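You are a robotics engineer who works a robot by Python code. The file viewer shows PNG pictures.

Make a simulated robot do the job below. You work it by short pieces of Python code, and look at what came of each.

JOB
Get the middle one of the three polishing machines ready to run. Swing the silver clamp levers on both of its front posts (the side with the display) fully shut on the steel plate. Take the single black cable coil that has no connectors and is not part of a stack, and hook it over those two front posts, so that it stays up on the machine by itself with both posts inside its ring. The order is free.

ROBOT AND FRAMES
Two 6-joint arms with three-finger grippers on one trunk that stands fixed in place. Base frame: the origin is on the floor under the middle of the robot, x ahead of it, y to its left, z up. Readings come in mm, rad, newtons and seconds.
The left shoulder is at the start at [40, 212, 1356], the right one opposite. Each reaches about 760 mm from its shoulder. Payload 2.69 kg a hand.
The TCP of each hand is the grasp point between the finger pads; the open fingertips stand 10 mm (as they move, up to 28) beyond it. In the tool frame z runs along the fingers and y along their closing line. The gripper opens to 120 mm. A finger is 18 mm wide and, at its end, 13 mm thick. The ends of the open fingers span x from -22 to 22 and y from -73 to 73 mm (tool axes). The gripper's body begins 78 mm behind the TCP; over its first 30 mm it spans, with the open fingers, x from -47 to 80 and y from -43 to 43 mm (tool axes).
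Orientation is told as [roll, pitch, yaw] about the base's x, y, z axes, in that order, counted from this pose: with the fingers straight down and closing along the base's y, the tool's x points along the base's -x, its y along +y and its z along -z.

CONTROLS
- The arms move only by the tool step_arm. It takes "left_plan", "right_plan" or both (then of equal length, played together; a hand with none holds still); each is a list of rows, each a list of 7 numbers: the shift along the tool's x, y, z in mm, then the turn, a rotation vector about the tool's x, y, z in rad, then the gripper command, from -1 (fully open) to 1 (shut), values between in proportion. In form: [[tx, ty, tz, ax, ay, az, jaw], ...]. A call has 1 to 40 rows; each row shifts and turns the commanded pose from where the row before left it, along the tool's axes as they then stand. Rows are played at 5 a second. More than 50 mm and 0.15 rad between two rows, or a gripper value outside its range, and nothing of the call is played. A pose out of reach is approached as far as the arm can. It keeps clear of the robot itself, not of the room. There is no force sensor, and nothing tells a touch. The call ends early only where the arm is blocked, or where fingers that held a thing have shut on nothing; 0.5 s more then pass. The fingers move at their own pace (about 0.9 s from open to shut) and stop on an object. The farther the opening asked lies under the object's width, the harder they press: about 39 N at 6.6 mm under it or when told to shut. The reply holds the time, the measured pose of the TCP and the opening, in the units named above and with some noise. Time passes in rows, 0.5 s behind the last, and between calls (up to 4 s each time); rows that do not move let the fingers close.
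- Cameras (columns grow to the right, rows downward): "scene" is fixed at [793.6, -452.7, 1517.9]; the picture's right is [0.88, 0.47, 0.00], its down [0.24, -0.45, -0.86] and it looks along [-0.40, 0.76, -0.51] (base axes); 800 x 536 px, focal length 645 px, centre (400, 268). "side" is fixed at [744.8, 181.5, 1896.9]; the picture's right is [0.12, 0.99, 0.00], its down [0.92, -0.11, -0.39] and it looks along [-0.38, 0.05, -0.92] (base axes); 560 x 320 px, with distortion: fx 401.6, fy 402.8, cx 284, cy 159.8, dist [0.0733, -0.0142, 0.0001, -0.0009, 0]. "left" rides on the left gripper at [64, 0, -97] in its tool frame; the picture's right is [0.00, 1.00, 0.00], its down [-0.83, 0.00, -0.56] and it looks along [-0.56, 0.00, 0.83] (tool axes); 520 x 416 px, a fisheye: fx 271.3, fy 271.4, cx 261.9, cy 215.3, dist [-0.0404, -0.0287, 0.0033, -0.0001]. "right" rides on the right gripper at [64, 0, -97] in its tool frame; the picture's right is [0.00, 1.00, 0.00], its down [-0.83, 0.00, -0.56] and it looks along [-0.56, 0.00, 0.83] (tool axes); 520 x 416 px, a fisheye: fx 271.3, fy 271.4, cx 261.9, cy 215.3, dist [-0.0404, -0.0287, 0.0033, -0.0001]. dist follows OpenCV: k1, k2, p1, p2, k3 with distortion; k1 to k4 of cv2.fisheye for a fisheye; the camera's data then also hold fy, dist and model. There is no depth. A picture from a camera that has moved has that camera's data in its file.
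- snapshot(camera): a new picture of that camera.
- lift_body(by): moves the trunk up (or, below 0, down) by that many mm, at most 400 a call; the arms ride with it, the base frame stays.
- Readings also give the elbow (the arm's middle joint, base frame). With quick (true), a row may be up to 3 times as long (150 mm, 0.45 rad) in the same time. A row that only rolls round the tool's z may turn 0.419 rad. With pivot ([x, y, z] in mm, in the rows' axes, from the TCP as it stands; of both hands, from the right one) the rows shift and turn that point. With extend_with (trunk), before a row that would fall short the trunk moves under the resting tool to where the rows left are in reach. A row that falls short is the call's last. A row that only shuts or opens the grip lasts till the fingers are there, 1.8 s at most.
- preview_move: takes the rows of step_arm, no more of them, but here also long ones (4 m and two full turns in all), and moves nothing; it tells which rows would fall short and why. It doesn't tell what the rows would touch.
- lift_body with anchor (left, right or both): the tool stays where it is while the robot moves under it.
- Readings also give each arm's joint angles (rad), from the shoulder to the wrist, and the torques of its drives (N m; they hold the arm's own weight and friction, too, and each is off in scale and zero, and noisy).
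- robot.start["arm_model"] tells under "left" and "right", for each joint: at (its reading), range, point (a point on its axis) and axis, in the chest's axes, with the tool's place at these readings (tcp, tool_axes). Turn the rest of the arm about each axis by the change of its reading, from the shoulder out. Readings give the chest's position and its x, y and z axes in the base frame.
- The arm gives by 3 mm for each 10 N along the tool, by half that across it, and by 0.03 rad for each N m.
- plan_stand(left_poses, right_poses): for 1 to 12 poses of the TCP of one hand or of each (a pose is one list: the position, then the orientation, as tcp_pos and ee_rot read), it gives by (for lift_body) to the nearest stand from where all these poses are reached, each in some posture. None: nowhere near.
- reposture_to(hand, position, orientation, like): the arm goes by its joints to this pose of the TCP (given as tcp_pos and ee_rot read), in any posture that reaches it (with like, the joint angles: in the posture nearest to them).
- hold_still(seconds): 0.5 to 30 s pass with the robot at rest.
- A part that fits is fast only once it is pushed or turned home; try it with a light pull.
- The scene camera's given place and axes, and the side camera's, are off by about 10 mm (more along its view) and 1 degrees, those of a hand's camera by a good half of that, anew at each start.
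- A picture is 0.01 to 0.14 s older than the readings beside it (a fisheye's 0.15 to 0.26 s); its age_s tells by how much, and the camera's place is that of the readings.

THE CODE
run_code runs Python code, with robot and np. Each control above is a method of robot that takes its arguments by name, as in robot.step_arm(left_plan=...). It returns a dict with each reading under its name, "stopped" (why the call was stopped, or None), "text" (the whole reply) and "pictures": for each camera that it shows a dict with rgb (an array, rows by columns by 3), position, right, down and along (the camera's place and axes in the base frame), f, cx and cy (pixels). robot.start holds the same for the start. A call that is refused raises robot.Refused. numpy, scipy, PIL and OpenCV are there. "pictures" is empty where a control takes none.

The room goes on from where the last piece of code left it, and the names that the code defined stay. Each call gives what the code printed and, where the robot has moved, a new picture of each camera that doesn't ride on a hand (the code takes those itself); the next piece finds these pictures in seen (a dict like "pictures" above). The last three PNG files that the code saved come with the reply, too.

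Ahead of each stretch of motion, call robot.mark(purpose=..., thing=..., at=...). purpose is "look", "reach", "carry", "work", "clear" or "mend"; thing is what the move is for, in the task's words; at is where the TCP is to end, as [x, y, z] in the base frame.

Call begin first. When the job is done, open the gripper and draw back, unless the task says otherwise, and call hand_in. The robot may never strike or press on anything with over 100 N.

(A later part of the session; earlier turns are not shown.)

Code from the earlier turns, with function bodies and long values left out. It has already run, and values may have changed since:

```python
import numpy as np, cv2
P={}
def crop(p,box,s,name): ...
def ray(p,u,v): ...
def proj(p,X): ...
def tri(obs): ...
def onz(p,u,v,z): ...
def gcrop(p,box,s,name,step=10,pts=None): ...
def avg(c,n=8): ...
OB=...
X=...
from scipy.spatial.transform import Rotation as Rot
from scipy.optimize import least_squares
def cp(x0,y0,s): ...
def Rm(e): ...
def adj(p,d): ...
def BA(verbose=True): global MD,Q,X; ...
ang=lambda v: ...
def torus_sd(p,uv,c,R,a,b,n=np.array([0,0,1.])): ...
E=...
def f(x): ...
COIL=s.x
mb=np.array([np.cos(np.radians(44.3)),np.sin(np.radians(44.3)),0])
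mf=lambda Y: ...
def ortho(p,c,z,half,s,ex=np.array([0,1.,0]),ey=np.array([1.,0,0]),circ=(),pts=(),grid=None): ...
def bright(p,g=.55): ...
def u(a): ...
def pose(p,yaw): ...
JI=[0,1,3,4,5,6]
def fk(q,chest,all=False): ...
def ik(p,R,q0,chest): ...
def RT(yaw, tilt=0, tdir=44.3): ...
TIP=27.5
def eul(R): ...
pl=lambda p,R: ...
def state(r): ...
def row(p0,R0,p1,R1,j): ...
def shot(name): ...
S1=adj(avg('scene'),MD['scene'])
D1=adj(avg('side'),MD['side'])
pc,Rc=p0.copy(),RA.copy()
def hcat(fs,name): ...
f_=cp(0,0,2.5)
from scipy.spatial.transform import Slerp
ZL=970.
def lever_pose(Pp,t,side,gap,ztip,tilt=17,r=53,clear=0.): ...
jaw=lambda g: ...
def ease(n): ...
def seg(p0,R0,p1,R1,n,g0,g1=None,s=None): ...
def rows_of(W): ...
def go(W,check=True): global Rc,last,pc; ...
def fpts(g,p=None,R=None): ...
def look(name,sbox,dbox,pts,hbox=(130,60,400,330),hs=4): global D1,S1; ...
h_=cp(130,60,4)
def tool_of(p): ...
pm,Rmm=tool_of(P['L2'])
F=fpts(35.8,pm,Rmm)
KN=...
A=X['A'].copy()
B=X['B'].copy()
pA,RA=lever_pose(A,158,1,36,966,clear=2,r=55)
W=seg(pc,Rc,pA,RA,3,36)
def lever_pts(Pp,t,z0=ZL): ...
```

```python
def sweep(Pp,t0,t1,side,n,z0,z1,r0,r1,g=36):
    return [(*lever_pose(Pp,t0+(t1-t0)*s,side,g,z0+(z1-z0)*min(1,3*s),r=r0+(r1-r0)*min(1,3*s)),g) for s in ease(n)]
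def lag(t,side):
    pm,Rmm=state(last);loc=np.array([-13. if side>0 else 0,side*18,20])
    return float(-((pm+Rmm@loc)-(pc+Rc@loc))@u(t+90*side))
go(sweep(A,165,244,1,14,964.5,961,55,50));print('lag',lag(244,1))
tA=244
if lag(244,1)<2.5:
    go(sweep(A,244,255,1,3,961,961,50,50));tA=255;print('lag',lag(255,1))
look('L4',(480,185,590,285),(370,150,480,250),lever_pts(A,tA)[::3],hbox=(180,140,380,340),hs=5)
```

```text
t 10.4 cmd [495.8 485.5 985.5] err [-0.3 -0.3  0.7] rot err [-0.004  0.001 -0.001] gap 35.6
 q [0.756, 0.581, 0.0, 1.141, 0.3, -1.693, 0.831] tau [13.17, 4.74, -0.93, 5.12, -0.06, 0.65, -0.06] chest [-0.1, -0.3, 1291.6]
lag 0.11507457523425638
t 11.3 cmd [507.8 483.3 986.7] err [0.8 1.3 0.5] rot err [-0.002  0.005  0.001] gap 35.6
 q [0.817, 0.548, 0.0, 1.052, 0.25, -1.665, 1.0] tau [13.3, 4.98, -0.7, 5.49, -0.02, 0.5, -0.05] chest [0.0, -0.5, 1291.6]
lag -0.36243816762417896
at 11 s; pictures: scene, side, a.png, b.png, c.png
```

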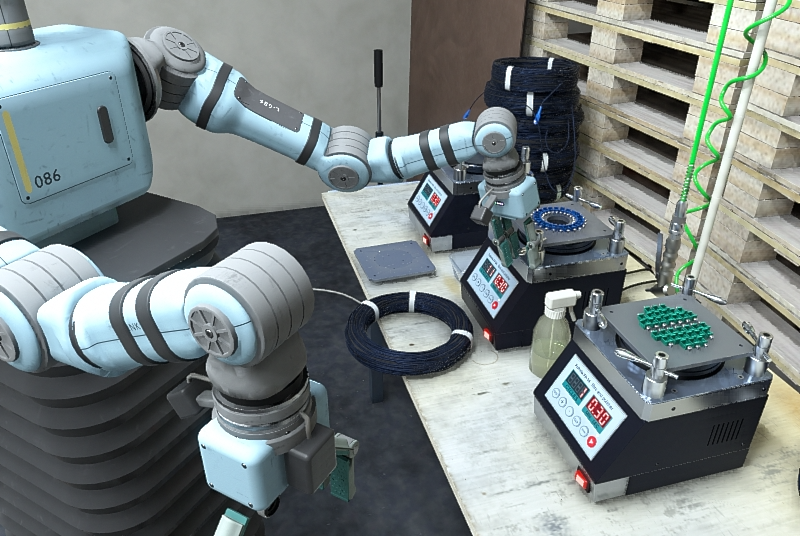

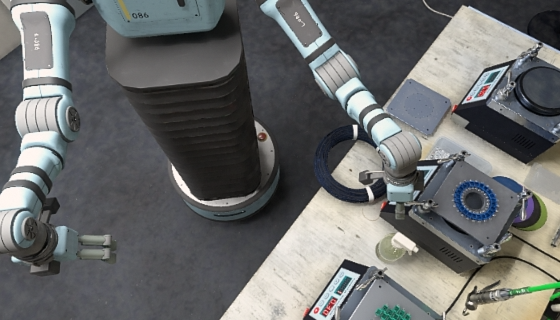

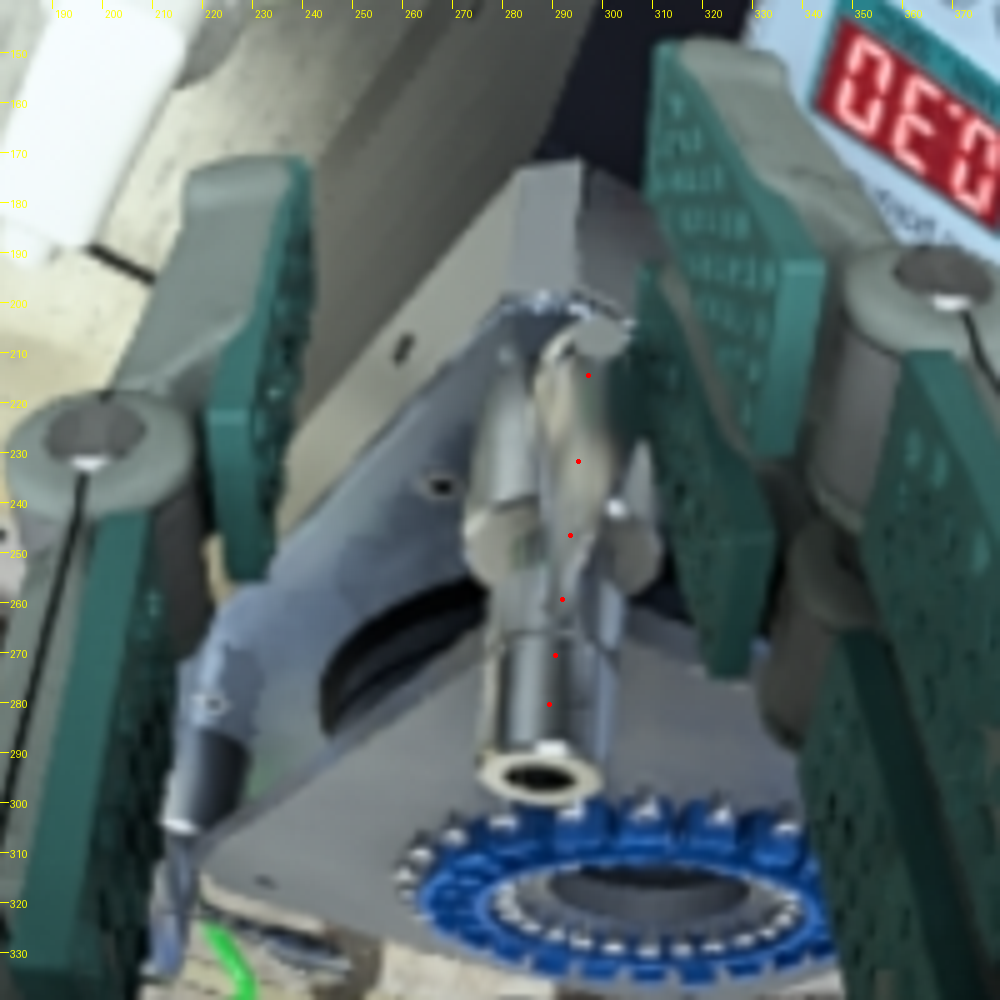

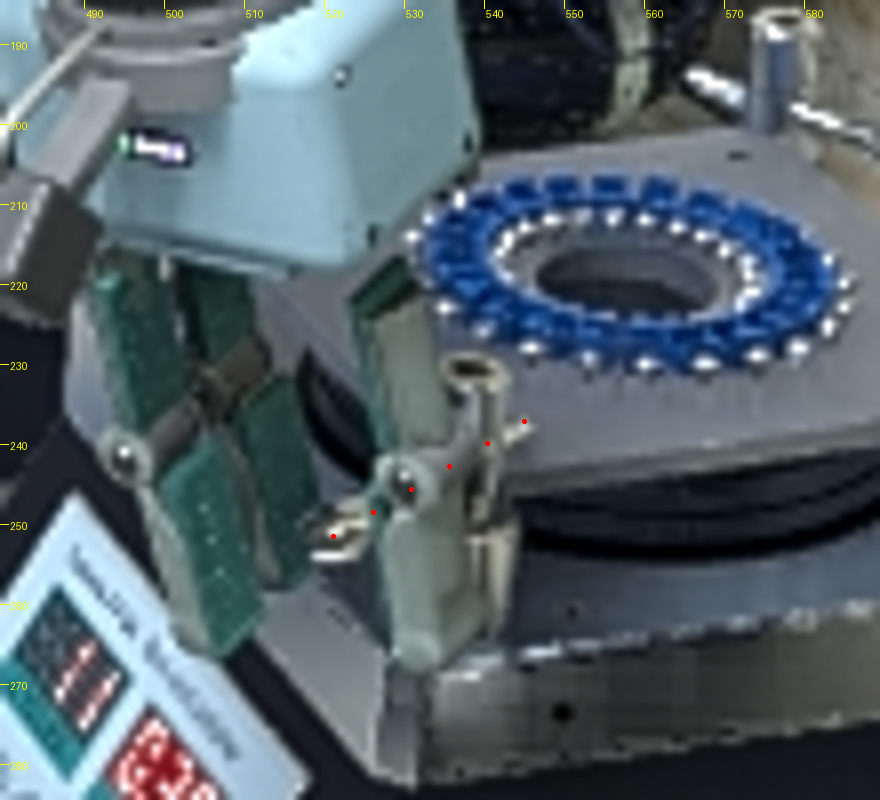

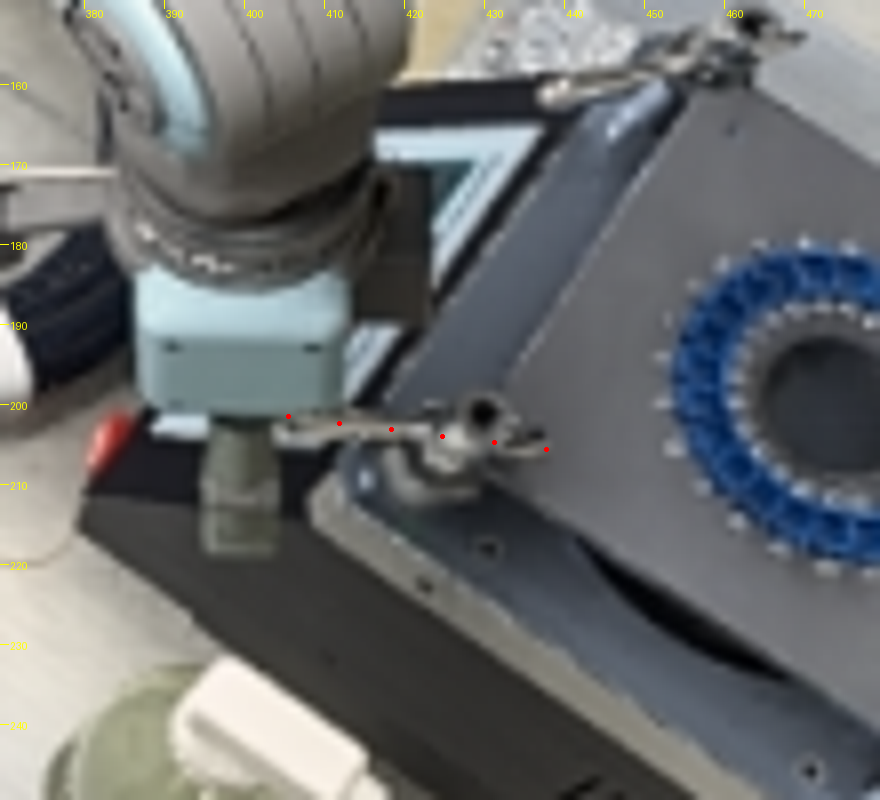

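```python
def lag2(t,side,name):
    pm,Rmm=tool_of(P[name]);loc=np.array([-13. if side>0 else 0,side*18,20])
    return float(-((pm+Rmm@loc)-(pc+Rc@loc))@u(t+90*side))
print(lag2(255,1,'L4'))
go(sweep(A,255,265,1,3,961,961,50,50));tA=265;shot('L5');print('lag',lag(265,1),lag2(265,1,'L5'))
if lag2(265,1,'L5')<2:
    go(sweep(A,265,272,1,3,961,961,50,50));tA=272
look('L6',(480,185,590,285),(370,150,480,250),lever_pts(A,269.3)[::3],hbox=(180,140,380,340),hs=5);print('lag',lag(tA,1),lag2(tA,1,'L6'))
```

```text
0.33544955115275293
t 12.2 cmd [518.8 483.3 987.8] err [-0.4 -0.   0.1] rot err [ 0.005  0.002 -0.001] gap 35.6
 q [0.867, 0.525, 0.0, 0.972, 0.211, -1.627, 1.155] tau [14.29, 3.57, -1.01, 5.6, -0.02, 0.6, 0.0] chest [0.1, -0.5, 1291.6]
lag 0.42586856199082146 0.08339719054042491
t 13.1 cmd [526.4 484.5 988.6] err [-1.5 -0.4  0.3] rot err [-0.     0.007  0.002] gap 35.9
 q [0.915, 0.513, 0.0, 0.894, 0.187, -1.597, 1.258] tau [14.61, 3.0, -0.85, 6.1, 0.27, 1.1, -0.03] chest [-1.1, 0.9, 1291.6]
lag 1.7051345139447165 3.8534581556803187
at 13 s; pictures: scene, side, a.png, b.png, c.png
```

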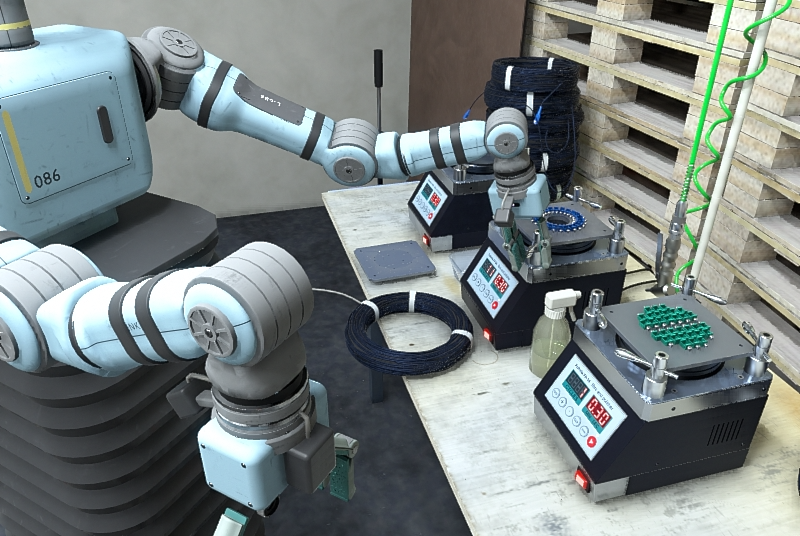

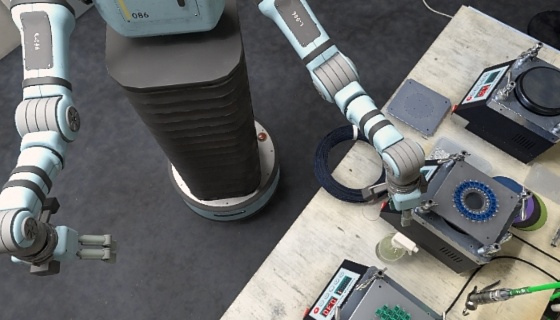

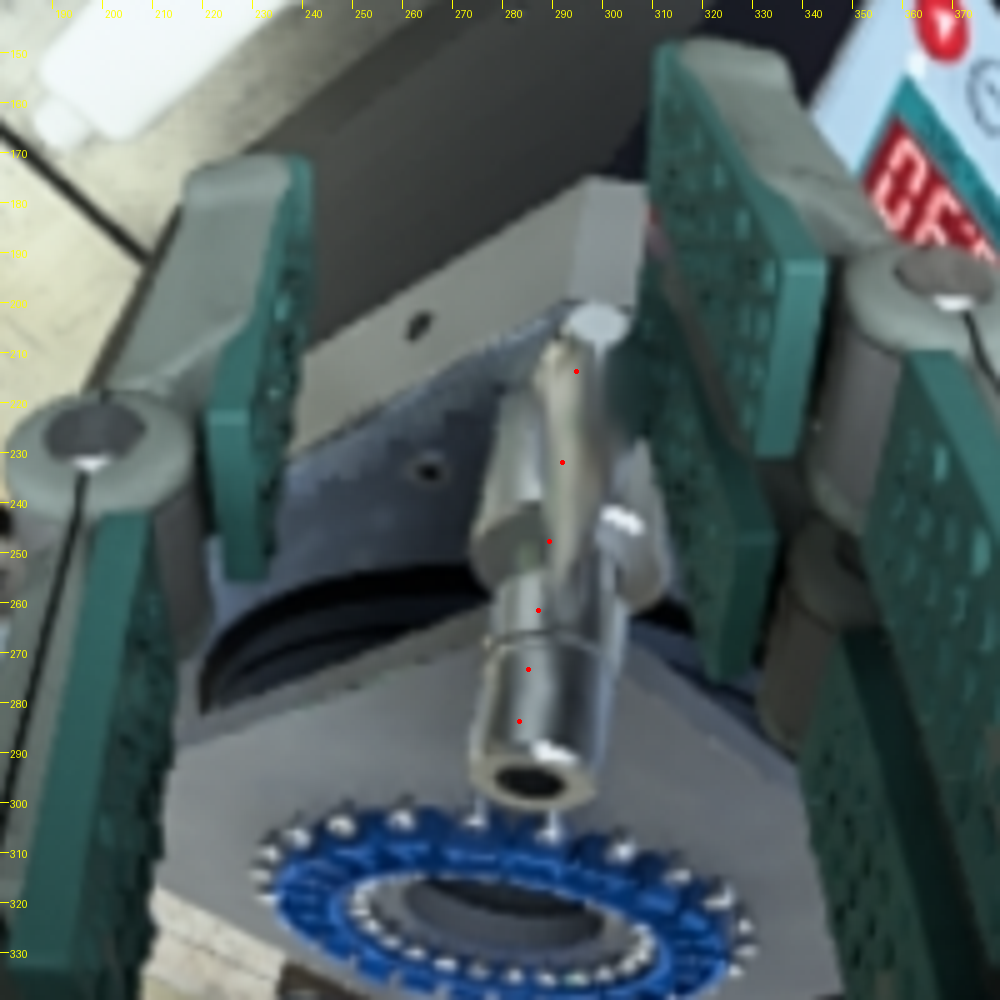

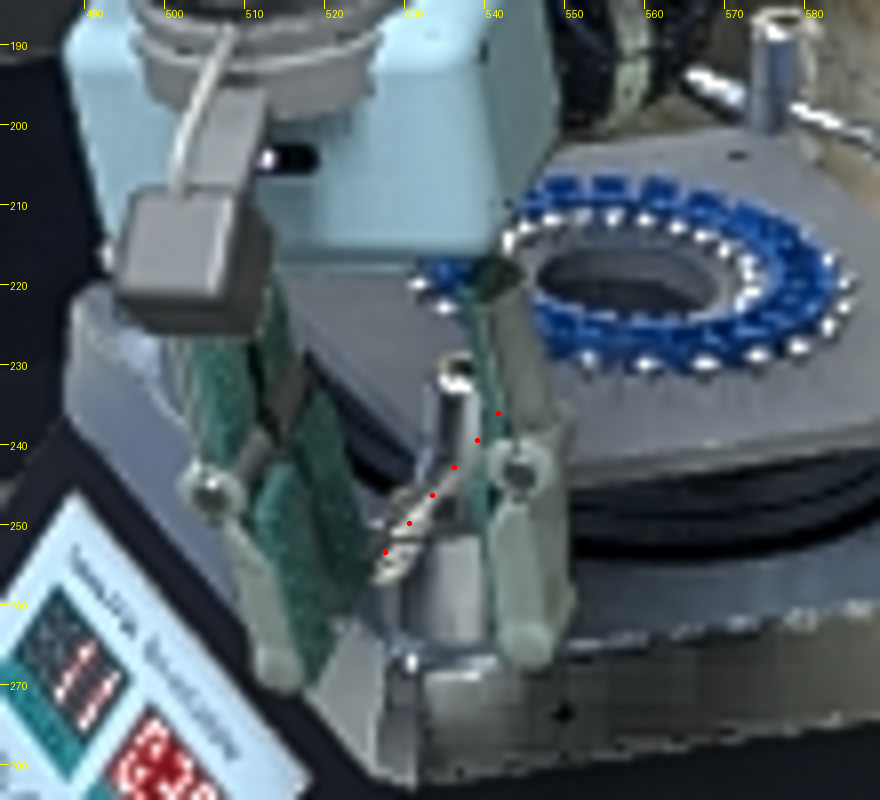

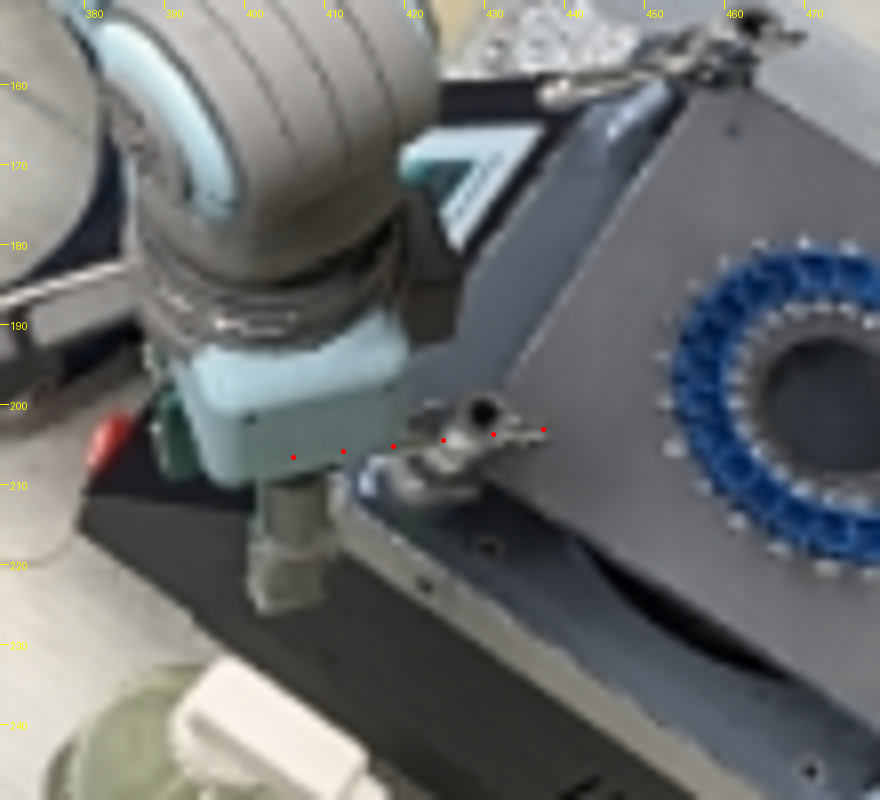

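```python
r=robot.snapshot(camera='left');print([k for k in r]);print(r['text'][:600])
Sprev,Dprev=S1,D1
go(sweep(A,272,275,1,2,961,961,50,50));tA=275
look('L7',(480,185,590,285),(370,150,480,250),lever_pts(A,269.3)[::3],hbox=(180,140,380,340),hs=5);print('lag',lag(tA,1),lag2(tA,1,'L7'))
```

```text
['stopped', 'text', 'taken', 'pictures']
taken
t 13.7 cmd [529.6 485.3 989. ] err [-4.2  0.1  0.3] rot err [0.001 0.001 0.004] gap 36.3
 q [0.922, 0.511, 0.0, 0.88, 0.185, -1.587, 1.312] tau [16.92, 2.66, -0.91, 7.49, 0.29, 2.23, -0.07] chest [-1.5, -0.4, 1290.7]
lag 4.303166217234089 3.366671469014289
at 14 s; pictures: scene, side, a.png, b.png, c.png
```

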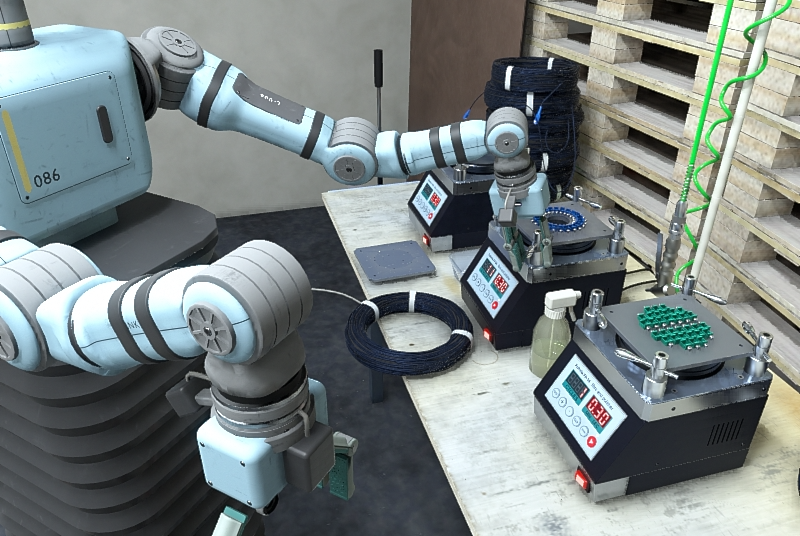

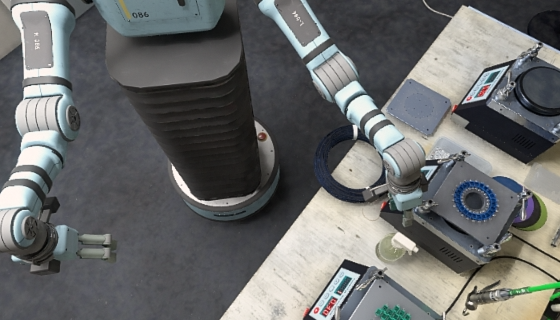

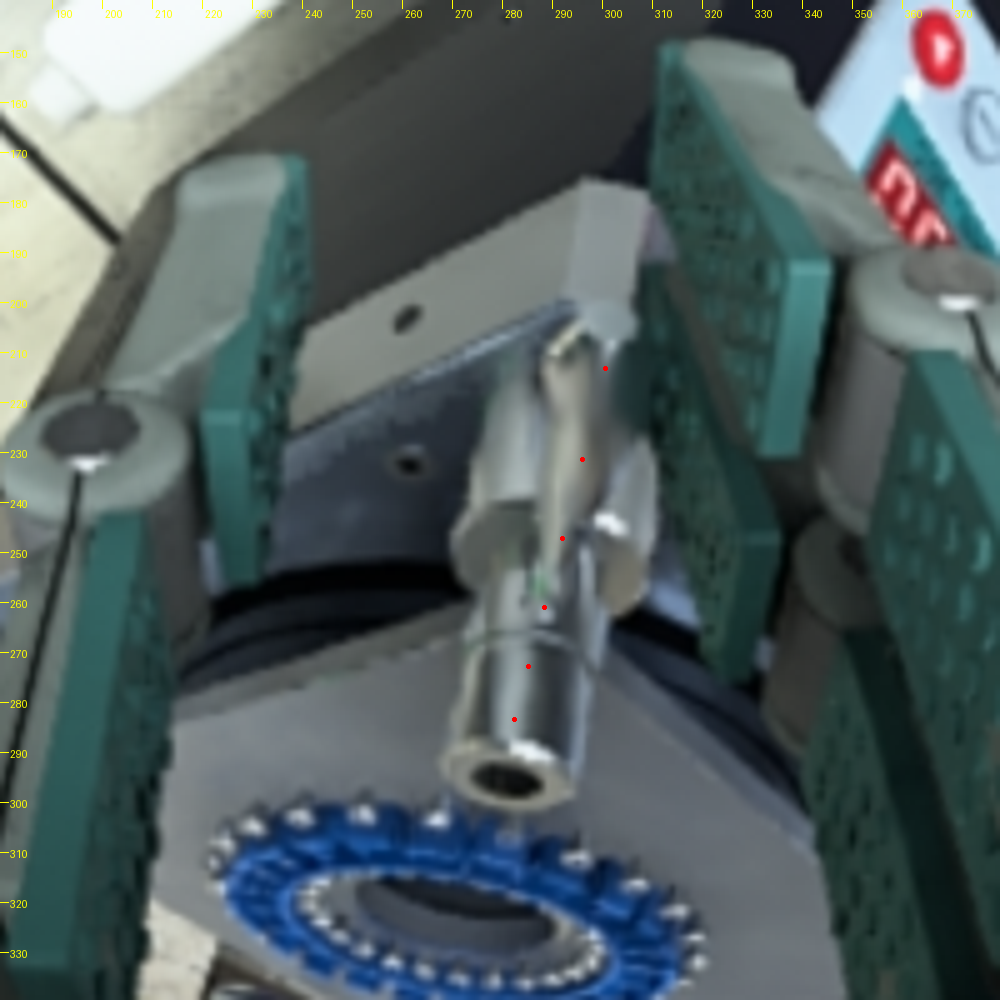

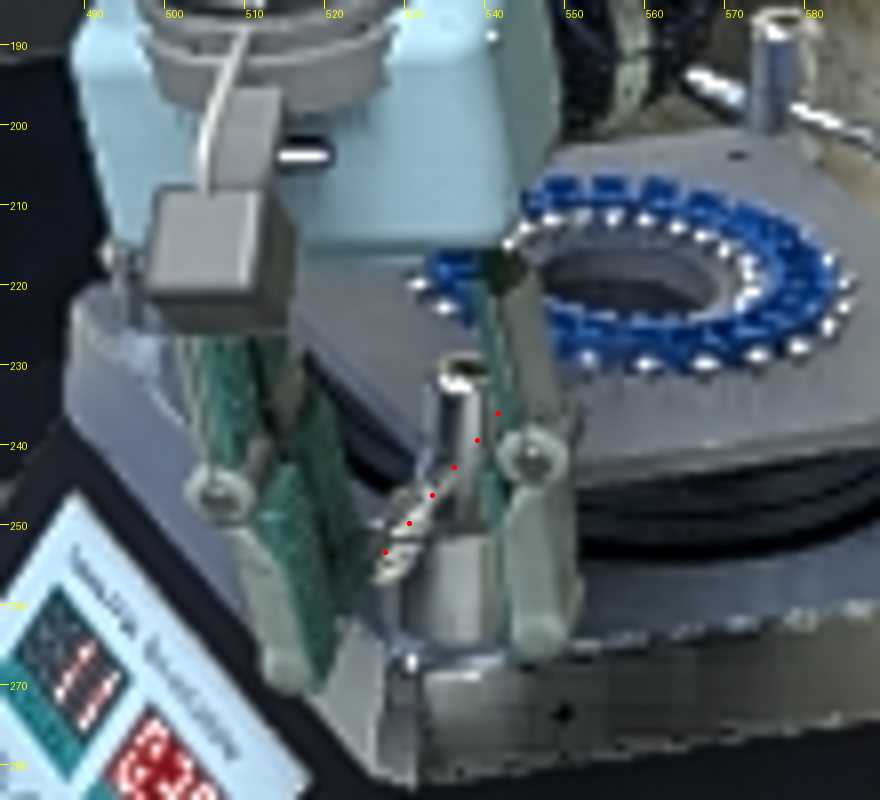

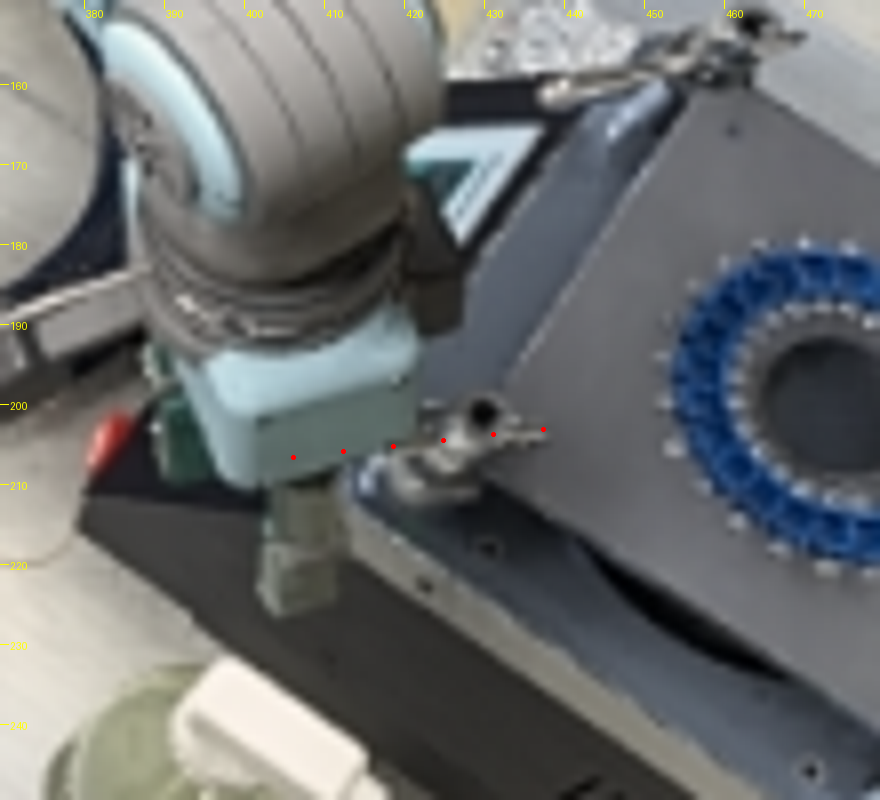

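```python
from scipy.interpolate import PchipInterpolator
def path(K):
    # K: list of (row index, p, R, gap); starts at the commanded pose
    T=[k[0] for k in K];Rv=[Rot.from_matrix(k[2]@K[0][2].T).as_rotvec() for k in K]
    Y=np.array([np.concatenate([k[1],rv,[k[3]]]) for k,rv in zip(K,Rv)])
    f=PchipInterpolator([-1]+T+[T[-1]+1],np.vstack([Y[:1],Y,Y[-1:]]))
    return [(y[:3],Rot.from_rotvec(y[3:6]).as_matrix()@K[0][2],y[6]) for y in f(np.arange(1,T[-1]+1))]
tB=ang(X['Bt']-X['B'])%360;print(tB)
pB,RB=lever_pose(B,tB,-1,36,962,clear=4,r=50)
K=[(0,pc,Rc,36),(2,pc+[-12,-2,4],Rc,36),(5,pc+[-26,-6,48],Rc,36),(8,(pc+pB)/2+[-18,-12,56],RB,36),(11,pB-RB[:,2]*42,RB,36),(15,pB,RB,36)]
robot.mark(purpose='reach',thing='clamp lever on the left front post of the middle machine',at=[float(v) for v in pB])
go(path(K))
look('L8',(460,165,570,275),(390,130,500,230),lever_pts(A,269.3)[::3]+lever_pts(B,tB)[::3],hbox=(180,140,380,340),hs=5)
```

```text
276.4
t 17.2 cmd [400.  610.7 984.1] err [ 0.9  0.4 -0.8] rot err [-0.004  0.    -0.006] gap 35.6
 q [0.501, 0.988, 0.0, 1.107, 0.742, -1.51, 1.276] tau [8.37, 10.9, -0.55, 4.04, -0.1, 0.5, 0.02] chest [0.1, -0.0, 1291.6]
at 17 s; pictures: scene, side, a.png, b.png, c.png
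```

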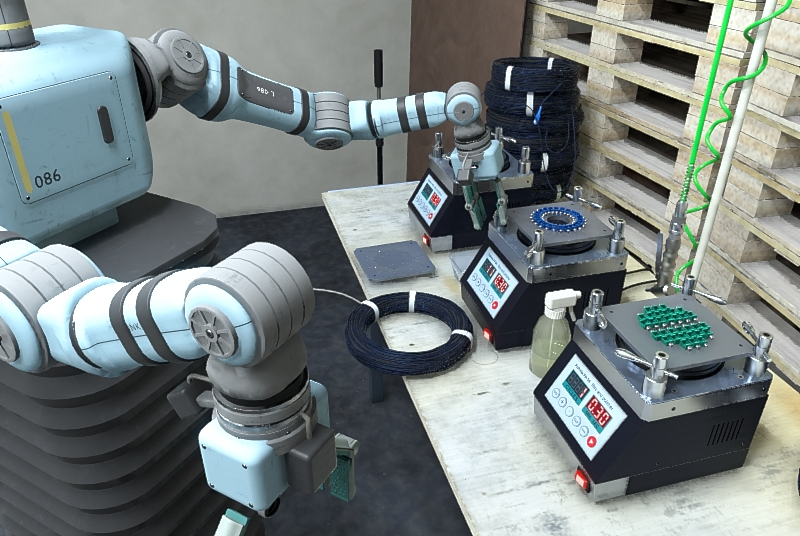

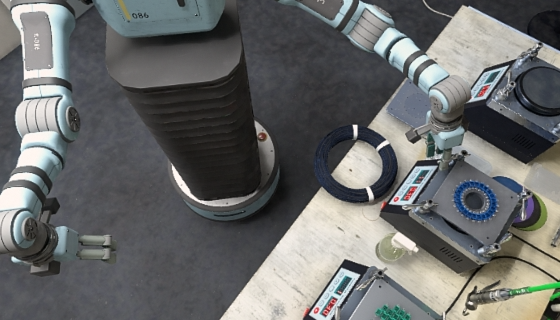

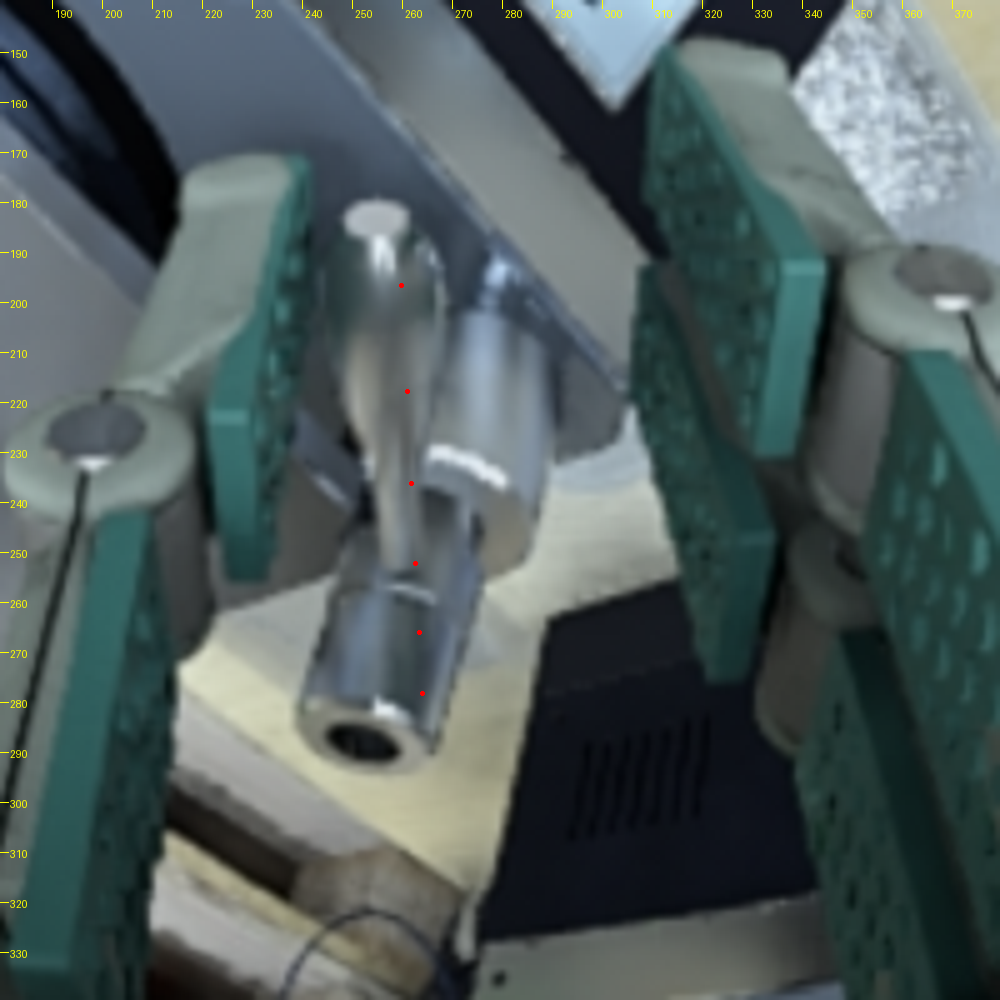

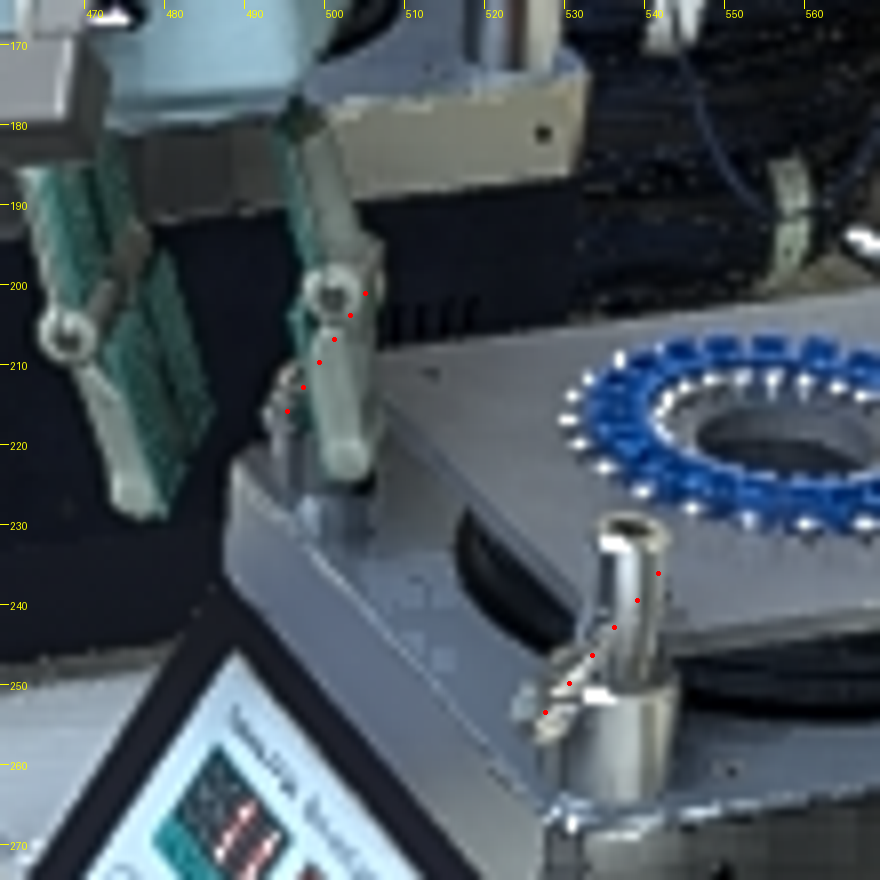

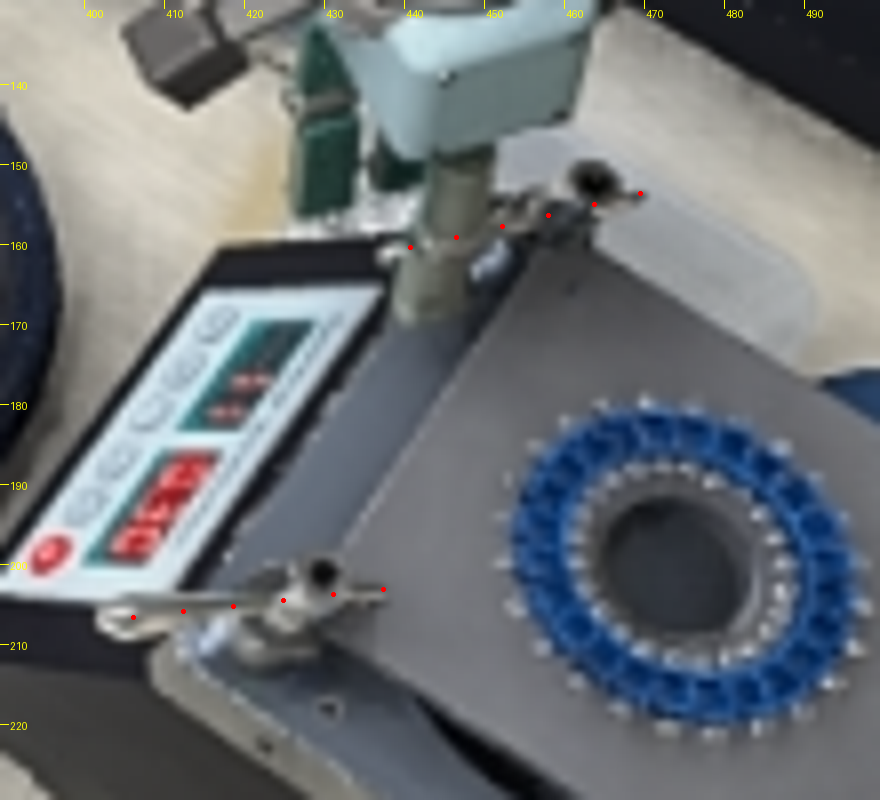

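```python
W=sweep(B,tB+4.5,175,-1,21,962,961,50,50)
robot.mark(purpose='work',thing='clamp lever on the left front post of the middle machine',at=[float(v) for v in W[-1][0]])
go(W)
look('L9',(440,155,550,265),(390,100,500,200),lever_pts(A,269.3)[::3]+lever_pts(B,179.3)[::3],hbox=(180,140,380,340),hs=5);print('lag',lag(175,-1),lag2(175,-1,'L9'))
```

```text
t 21.6 cmd [352.6 676.5 991.3] err [ 0.7 -3.1  0.1] rot err [-0.006  0.001 -0.002] gap 36.6
 q [0.476, 1.122, 0.0, 0.892, 0.892, -1.396, -0.693] tau [8.3, 15.28, -0.78, 4.09, -0.92, 1.83, 0.01] chest [0.5, -1.0, 1290.6]
lag 3.1829557323455706 2.2316941415070946
at 22 s; pictures: scene, side, a.png, b.png, c.png
```

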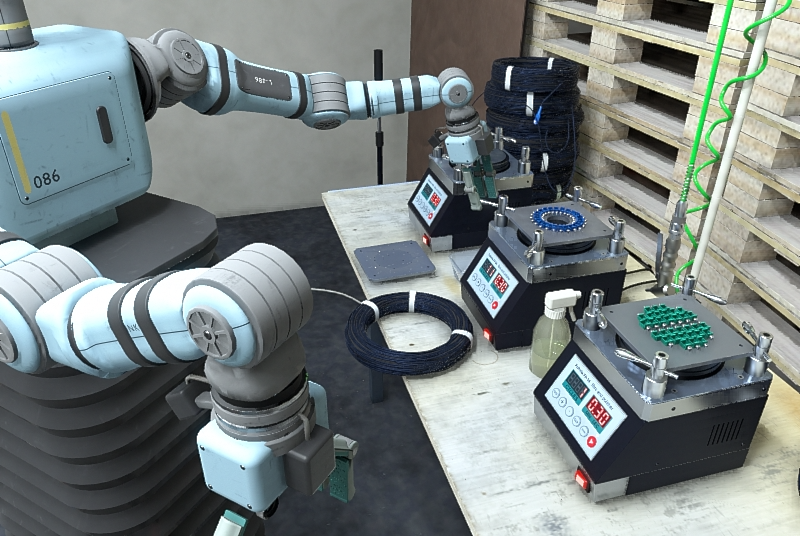

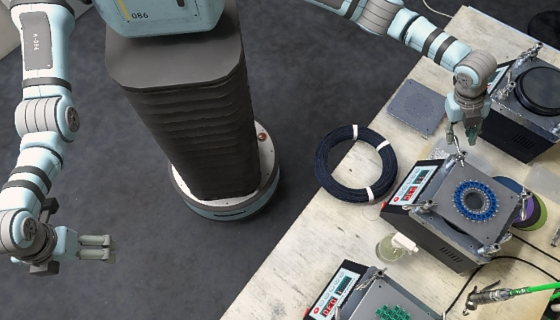

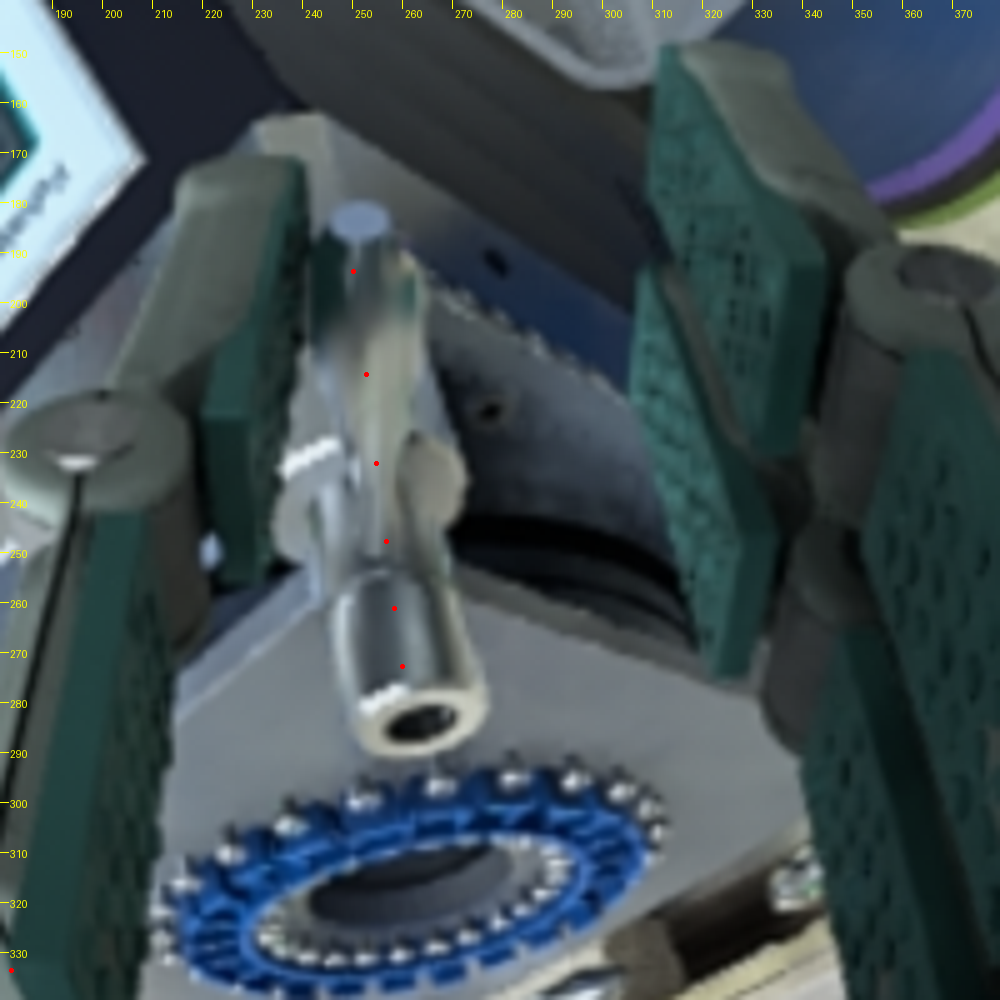

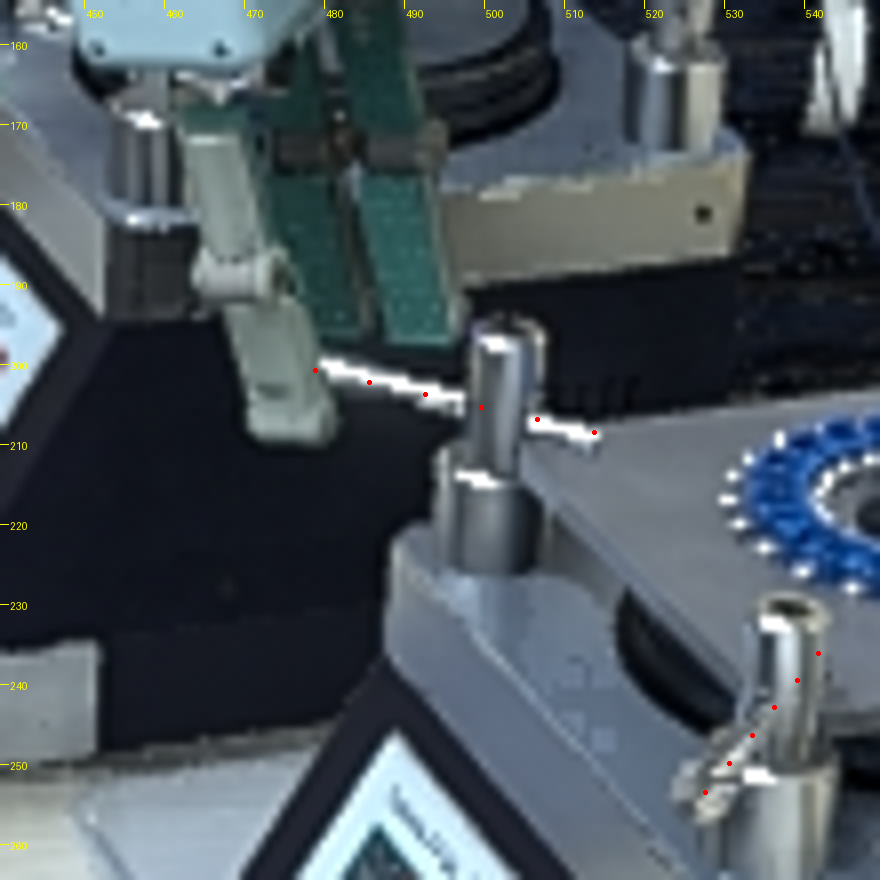

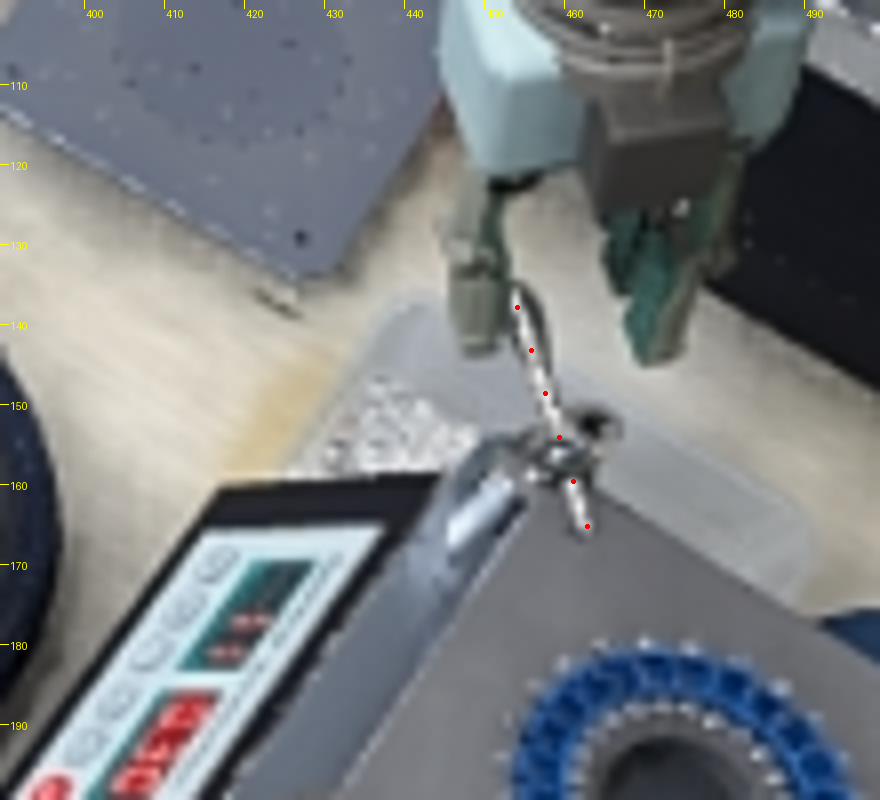

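```python
g_=cp(180,140,5)
OB['A']['L4']=g_(538,777);OB['B']['L8']=g_(362,742)
BA(False);print(MD['left'],[X[k].round(1) for k in ['A','B','hA','At','Bt','knot']])
A=X['A'].copy();B=X['B'].copy();M0=(A+B)/2
print('spacing',np.linalg.norm(A-B),'post dia',np.linalg.norm(onz(Q['L4'],*g_(476,775),A[2])-onz(Q['L4'],*g_(603,781),A[2])))
def f(x): return np.concatenate([torus_sd(Q[c],E[c],x[:3],*x[3:]) for c in E])
E['L1']=[f_(*q) for q in [(520,70),(480,205),(380,303),(275,326),(170,285),(445,100),(420,180),(340,246),(270,254),(230,243)]]
s=least_squares(f,COIL,diff_step=1e-3,loss='soft_l1');COIL=s.x;print(COIL.round(1))
RG=RT(-45.7,18);pG=COIL[:3]-COIL[3]*mb-RG[:,2]*6
CHn=np.array([0,0,1291.6])
def showq(W):
    q=np.array(last['left_joint angles'])
    for p,R,g in W:
        q,e=ik(p,R,q,CHn);print(p.round(),mf(p)[:2],round(g),q[JI].round(2),round(e,1))
K=[(0,pc,Rc,36),(2,pc+[-5,-12,6],Rc,36),(4,pc+[-22,-20,32],Rc,38),(8,np.array([340,555,990.]),RT(-22,17),50),(12,np.array([285,440,905.]),RT(-38,18),70),(17,pG-RG[:,2]*62,RG,80)]
W=path(K);showq(W+[(pG,RG,80)])
print(robot.preview_move(left_plan=rows_of(W+seg(W[-1][0],RG,pG,RG,4,80)))['text'])
pF=M0+(8-COIL[3])*mb+[0,0,10]-RG[:,2]*6
showq([(pG,RG,0),(pG+[0,0,60],RG,0),(pG+[10,0,140],RG,0),(pG+[40,10,220],RG,0),(pG+[70,40,265],RG,0),(pF+[-40,-50,40],RG,0),(pF+[0,0,35],RG,0),(pF,RG,0)])
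```

```text
[-6.41053769e+00 -4.94884260e-01 -6.45175682e+00 -5.37192064e-04
 -1.12515222e-04  2.71372420e-03] [array([516.2, 551.8, 992.5]), array([405.9, 664.9, 992.5]), array([517.2, 576.5, 965.4]), array([461.6, 574.6, 970.1]), array([412.5, 605.3, 972.1]), array([324.1, 438.9, 747.2])]
spacing 158.0391267921919 post dia 16.531727322704263
[310.4 452.9 768.  104.6  20.8  21.1]
[351. 672. 993.] [-34.5 122.2] 36 [ 0.43  1.14  0.94  0.92 -1.39 -0.66] 0.0
[348. 665. 997.] [-42.  119.4] 36 [ 0.35  1.18  1.02  0.98 -1.39 -0.59] 0.0
[ 338.  661. 1012.] [-51.3 123.5] 37 [ 0.22  1.27  1.12  1.11 -1.37 -0.51] 0.0
[ 331.  657. 1023.] [-59.7 125.6] 38 [ 0.07  1.38  1.19  1.25 -1.3  -0.44] 0.0
[ 332.  642. 1020.] [-68.8 114.2] 40 [-0.04  1.44  1.28  1.31 -1.23 -0.38] 0.0
[ 335.  616. 1013.] [-84.6  93.3] 43 [-0.27  1.57  1.41  1.43 -1.07 -0.3 ] 0.1
[ 339.  585. 1002.] [-104.1   68.7] 46 [-0.3   1.57  1.54  1.35 -1.06 -0.24] 0.6
[340. 555. 990.] [-123.9   46.3] 50 [-0.23  1.47  1.66  1.2  -1.17 -0.22] 0.0
[334. 526. 973.] [-148.8   29.5] 55 [-0.27  1.43  1.78  1.1  -1.18 -0.17] 0.0
[319. 494. 950.] [-181.4   17.2] 60 [-0.34  1.37  1.91  0.98 -1.19 -0.11] 0.0
[301. 464. 926.] [-215.2    8.5] 66 [-0.38  1.25  2.01  0.82 -1.26 -0.1 ] 0.0
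[285. 440. 905.] [-243.6    2.4] 70 [-0.4   1.12  2.08  0.69 -1.33 -0.14] 0.0
[270. 419. 886.] [-268.8   -1.6] 73 [-0.42  0.99  2.12  0.57 -1.39 -0.2 ] 0.0
[253. 399. 867.] [-295.1   -4.1] 76 [-0.46  0.86  2.16  0.45 -1.42 -0.28] 0.0
[237. 382. 850.] [-318.6   -5.4] 78 [-0.5   0.74  2.17  0.34 -1.42 -0.35] 0.0
[225. 370. 837.] [-335.5   -6. ] 79 [-0.52  0.65  2.17  0.27 -1.41 -0.41] 0.0
[221. 365. 833.] [-342.   -6.] 80 [-0.53  0.62  2.17  0.24 -1.41 -0.44] 0.0
[234. 379. 774.] [-322.8   -6. ] 80 [-0.44  0.5   1.88  0.19 -1.22 -0.58] 0.0
every row is in reach
[234. 379. 774.] [-322.8   -6. ] 0 [-0.44  0.5   1.88  0.19 -1.22 -0.58] 0.0
[234. 379. 834.] [-322.8   -6. ] 0 [-0.49  0.67  2.12  0.3  -1.39 -0.43] 0.0
[244. 379. 914.] [-315.7  -13. ] 0 [-0.47  0.99  2.36  0.53 -1.55 -0.16] 0.0
[274. 389. 994.] [-287.2  -26.8] 0 [-0.36  1.43  2.43  0.9  -1.47  0.1 ] 0.0
[ 304.  419. 1039.] [-244.8  -26.3] 0 [-0.2   1.57  2.3   1.12 -1.43 -0.01] 4.2
[ 351.  490. 1048.] [-162.    -7.8] 0 [ 0.03  1.39  1.93  1.13 -1.53 -0.45] 0.0
[ 391.  540. 1043.] [-98.5   0. ] 0 [ 0.37  1.09  1.59  0.87 -1.72 -0.84] 0.0
[ 391.  540. 1008.] [-98.5   0. ] 0 [ 0.3   1.05  1.56  0.83 -1.64 -0.84] 0.0
at 22 s; pictures: scene, side
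```

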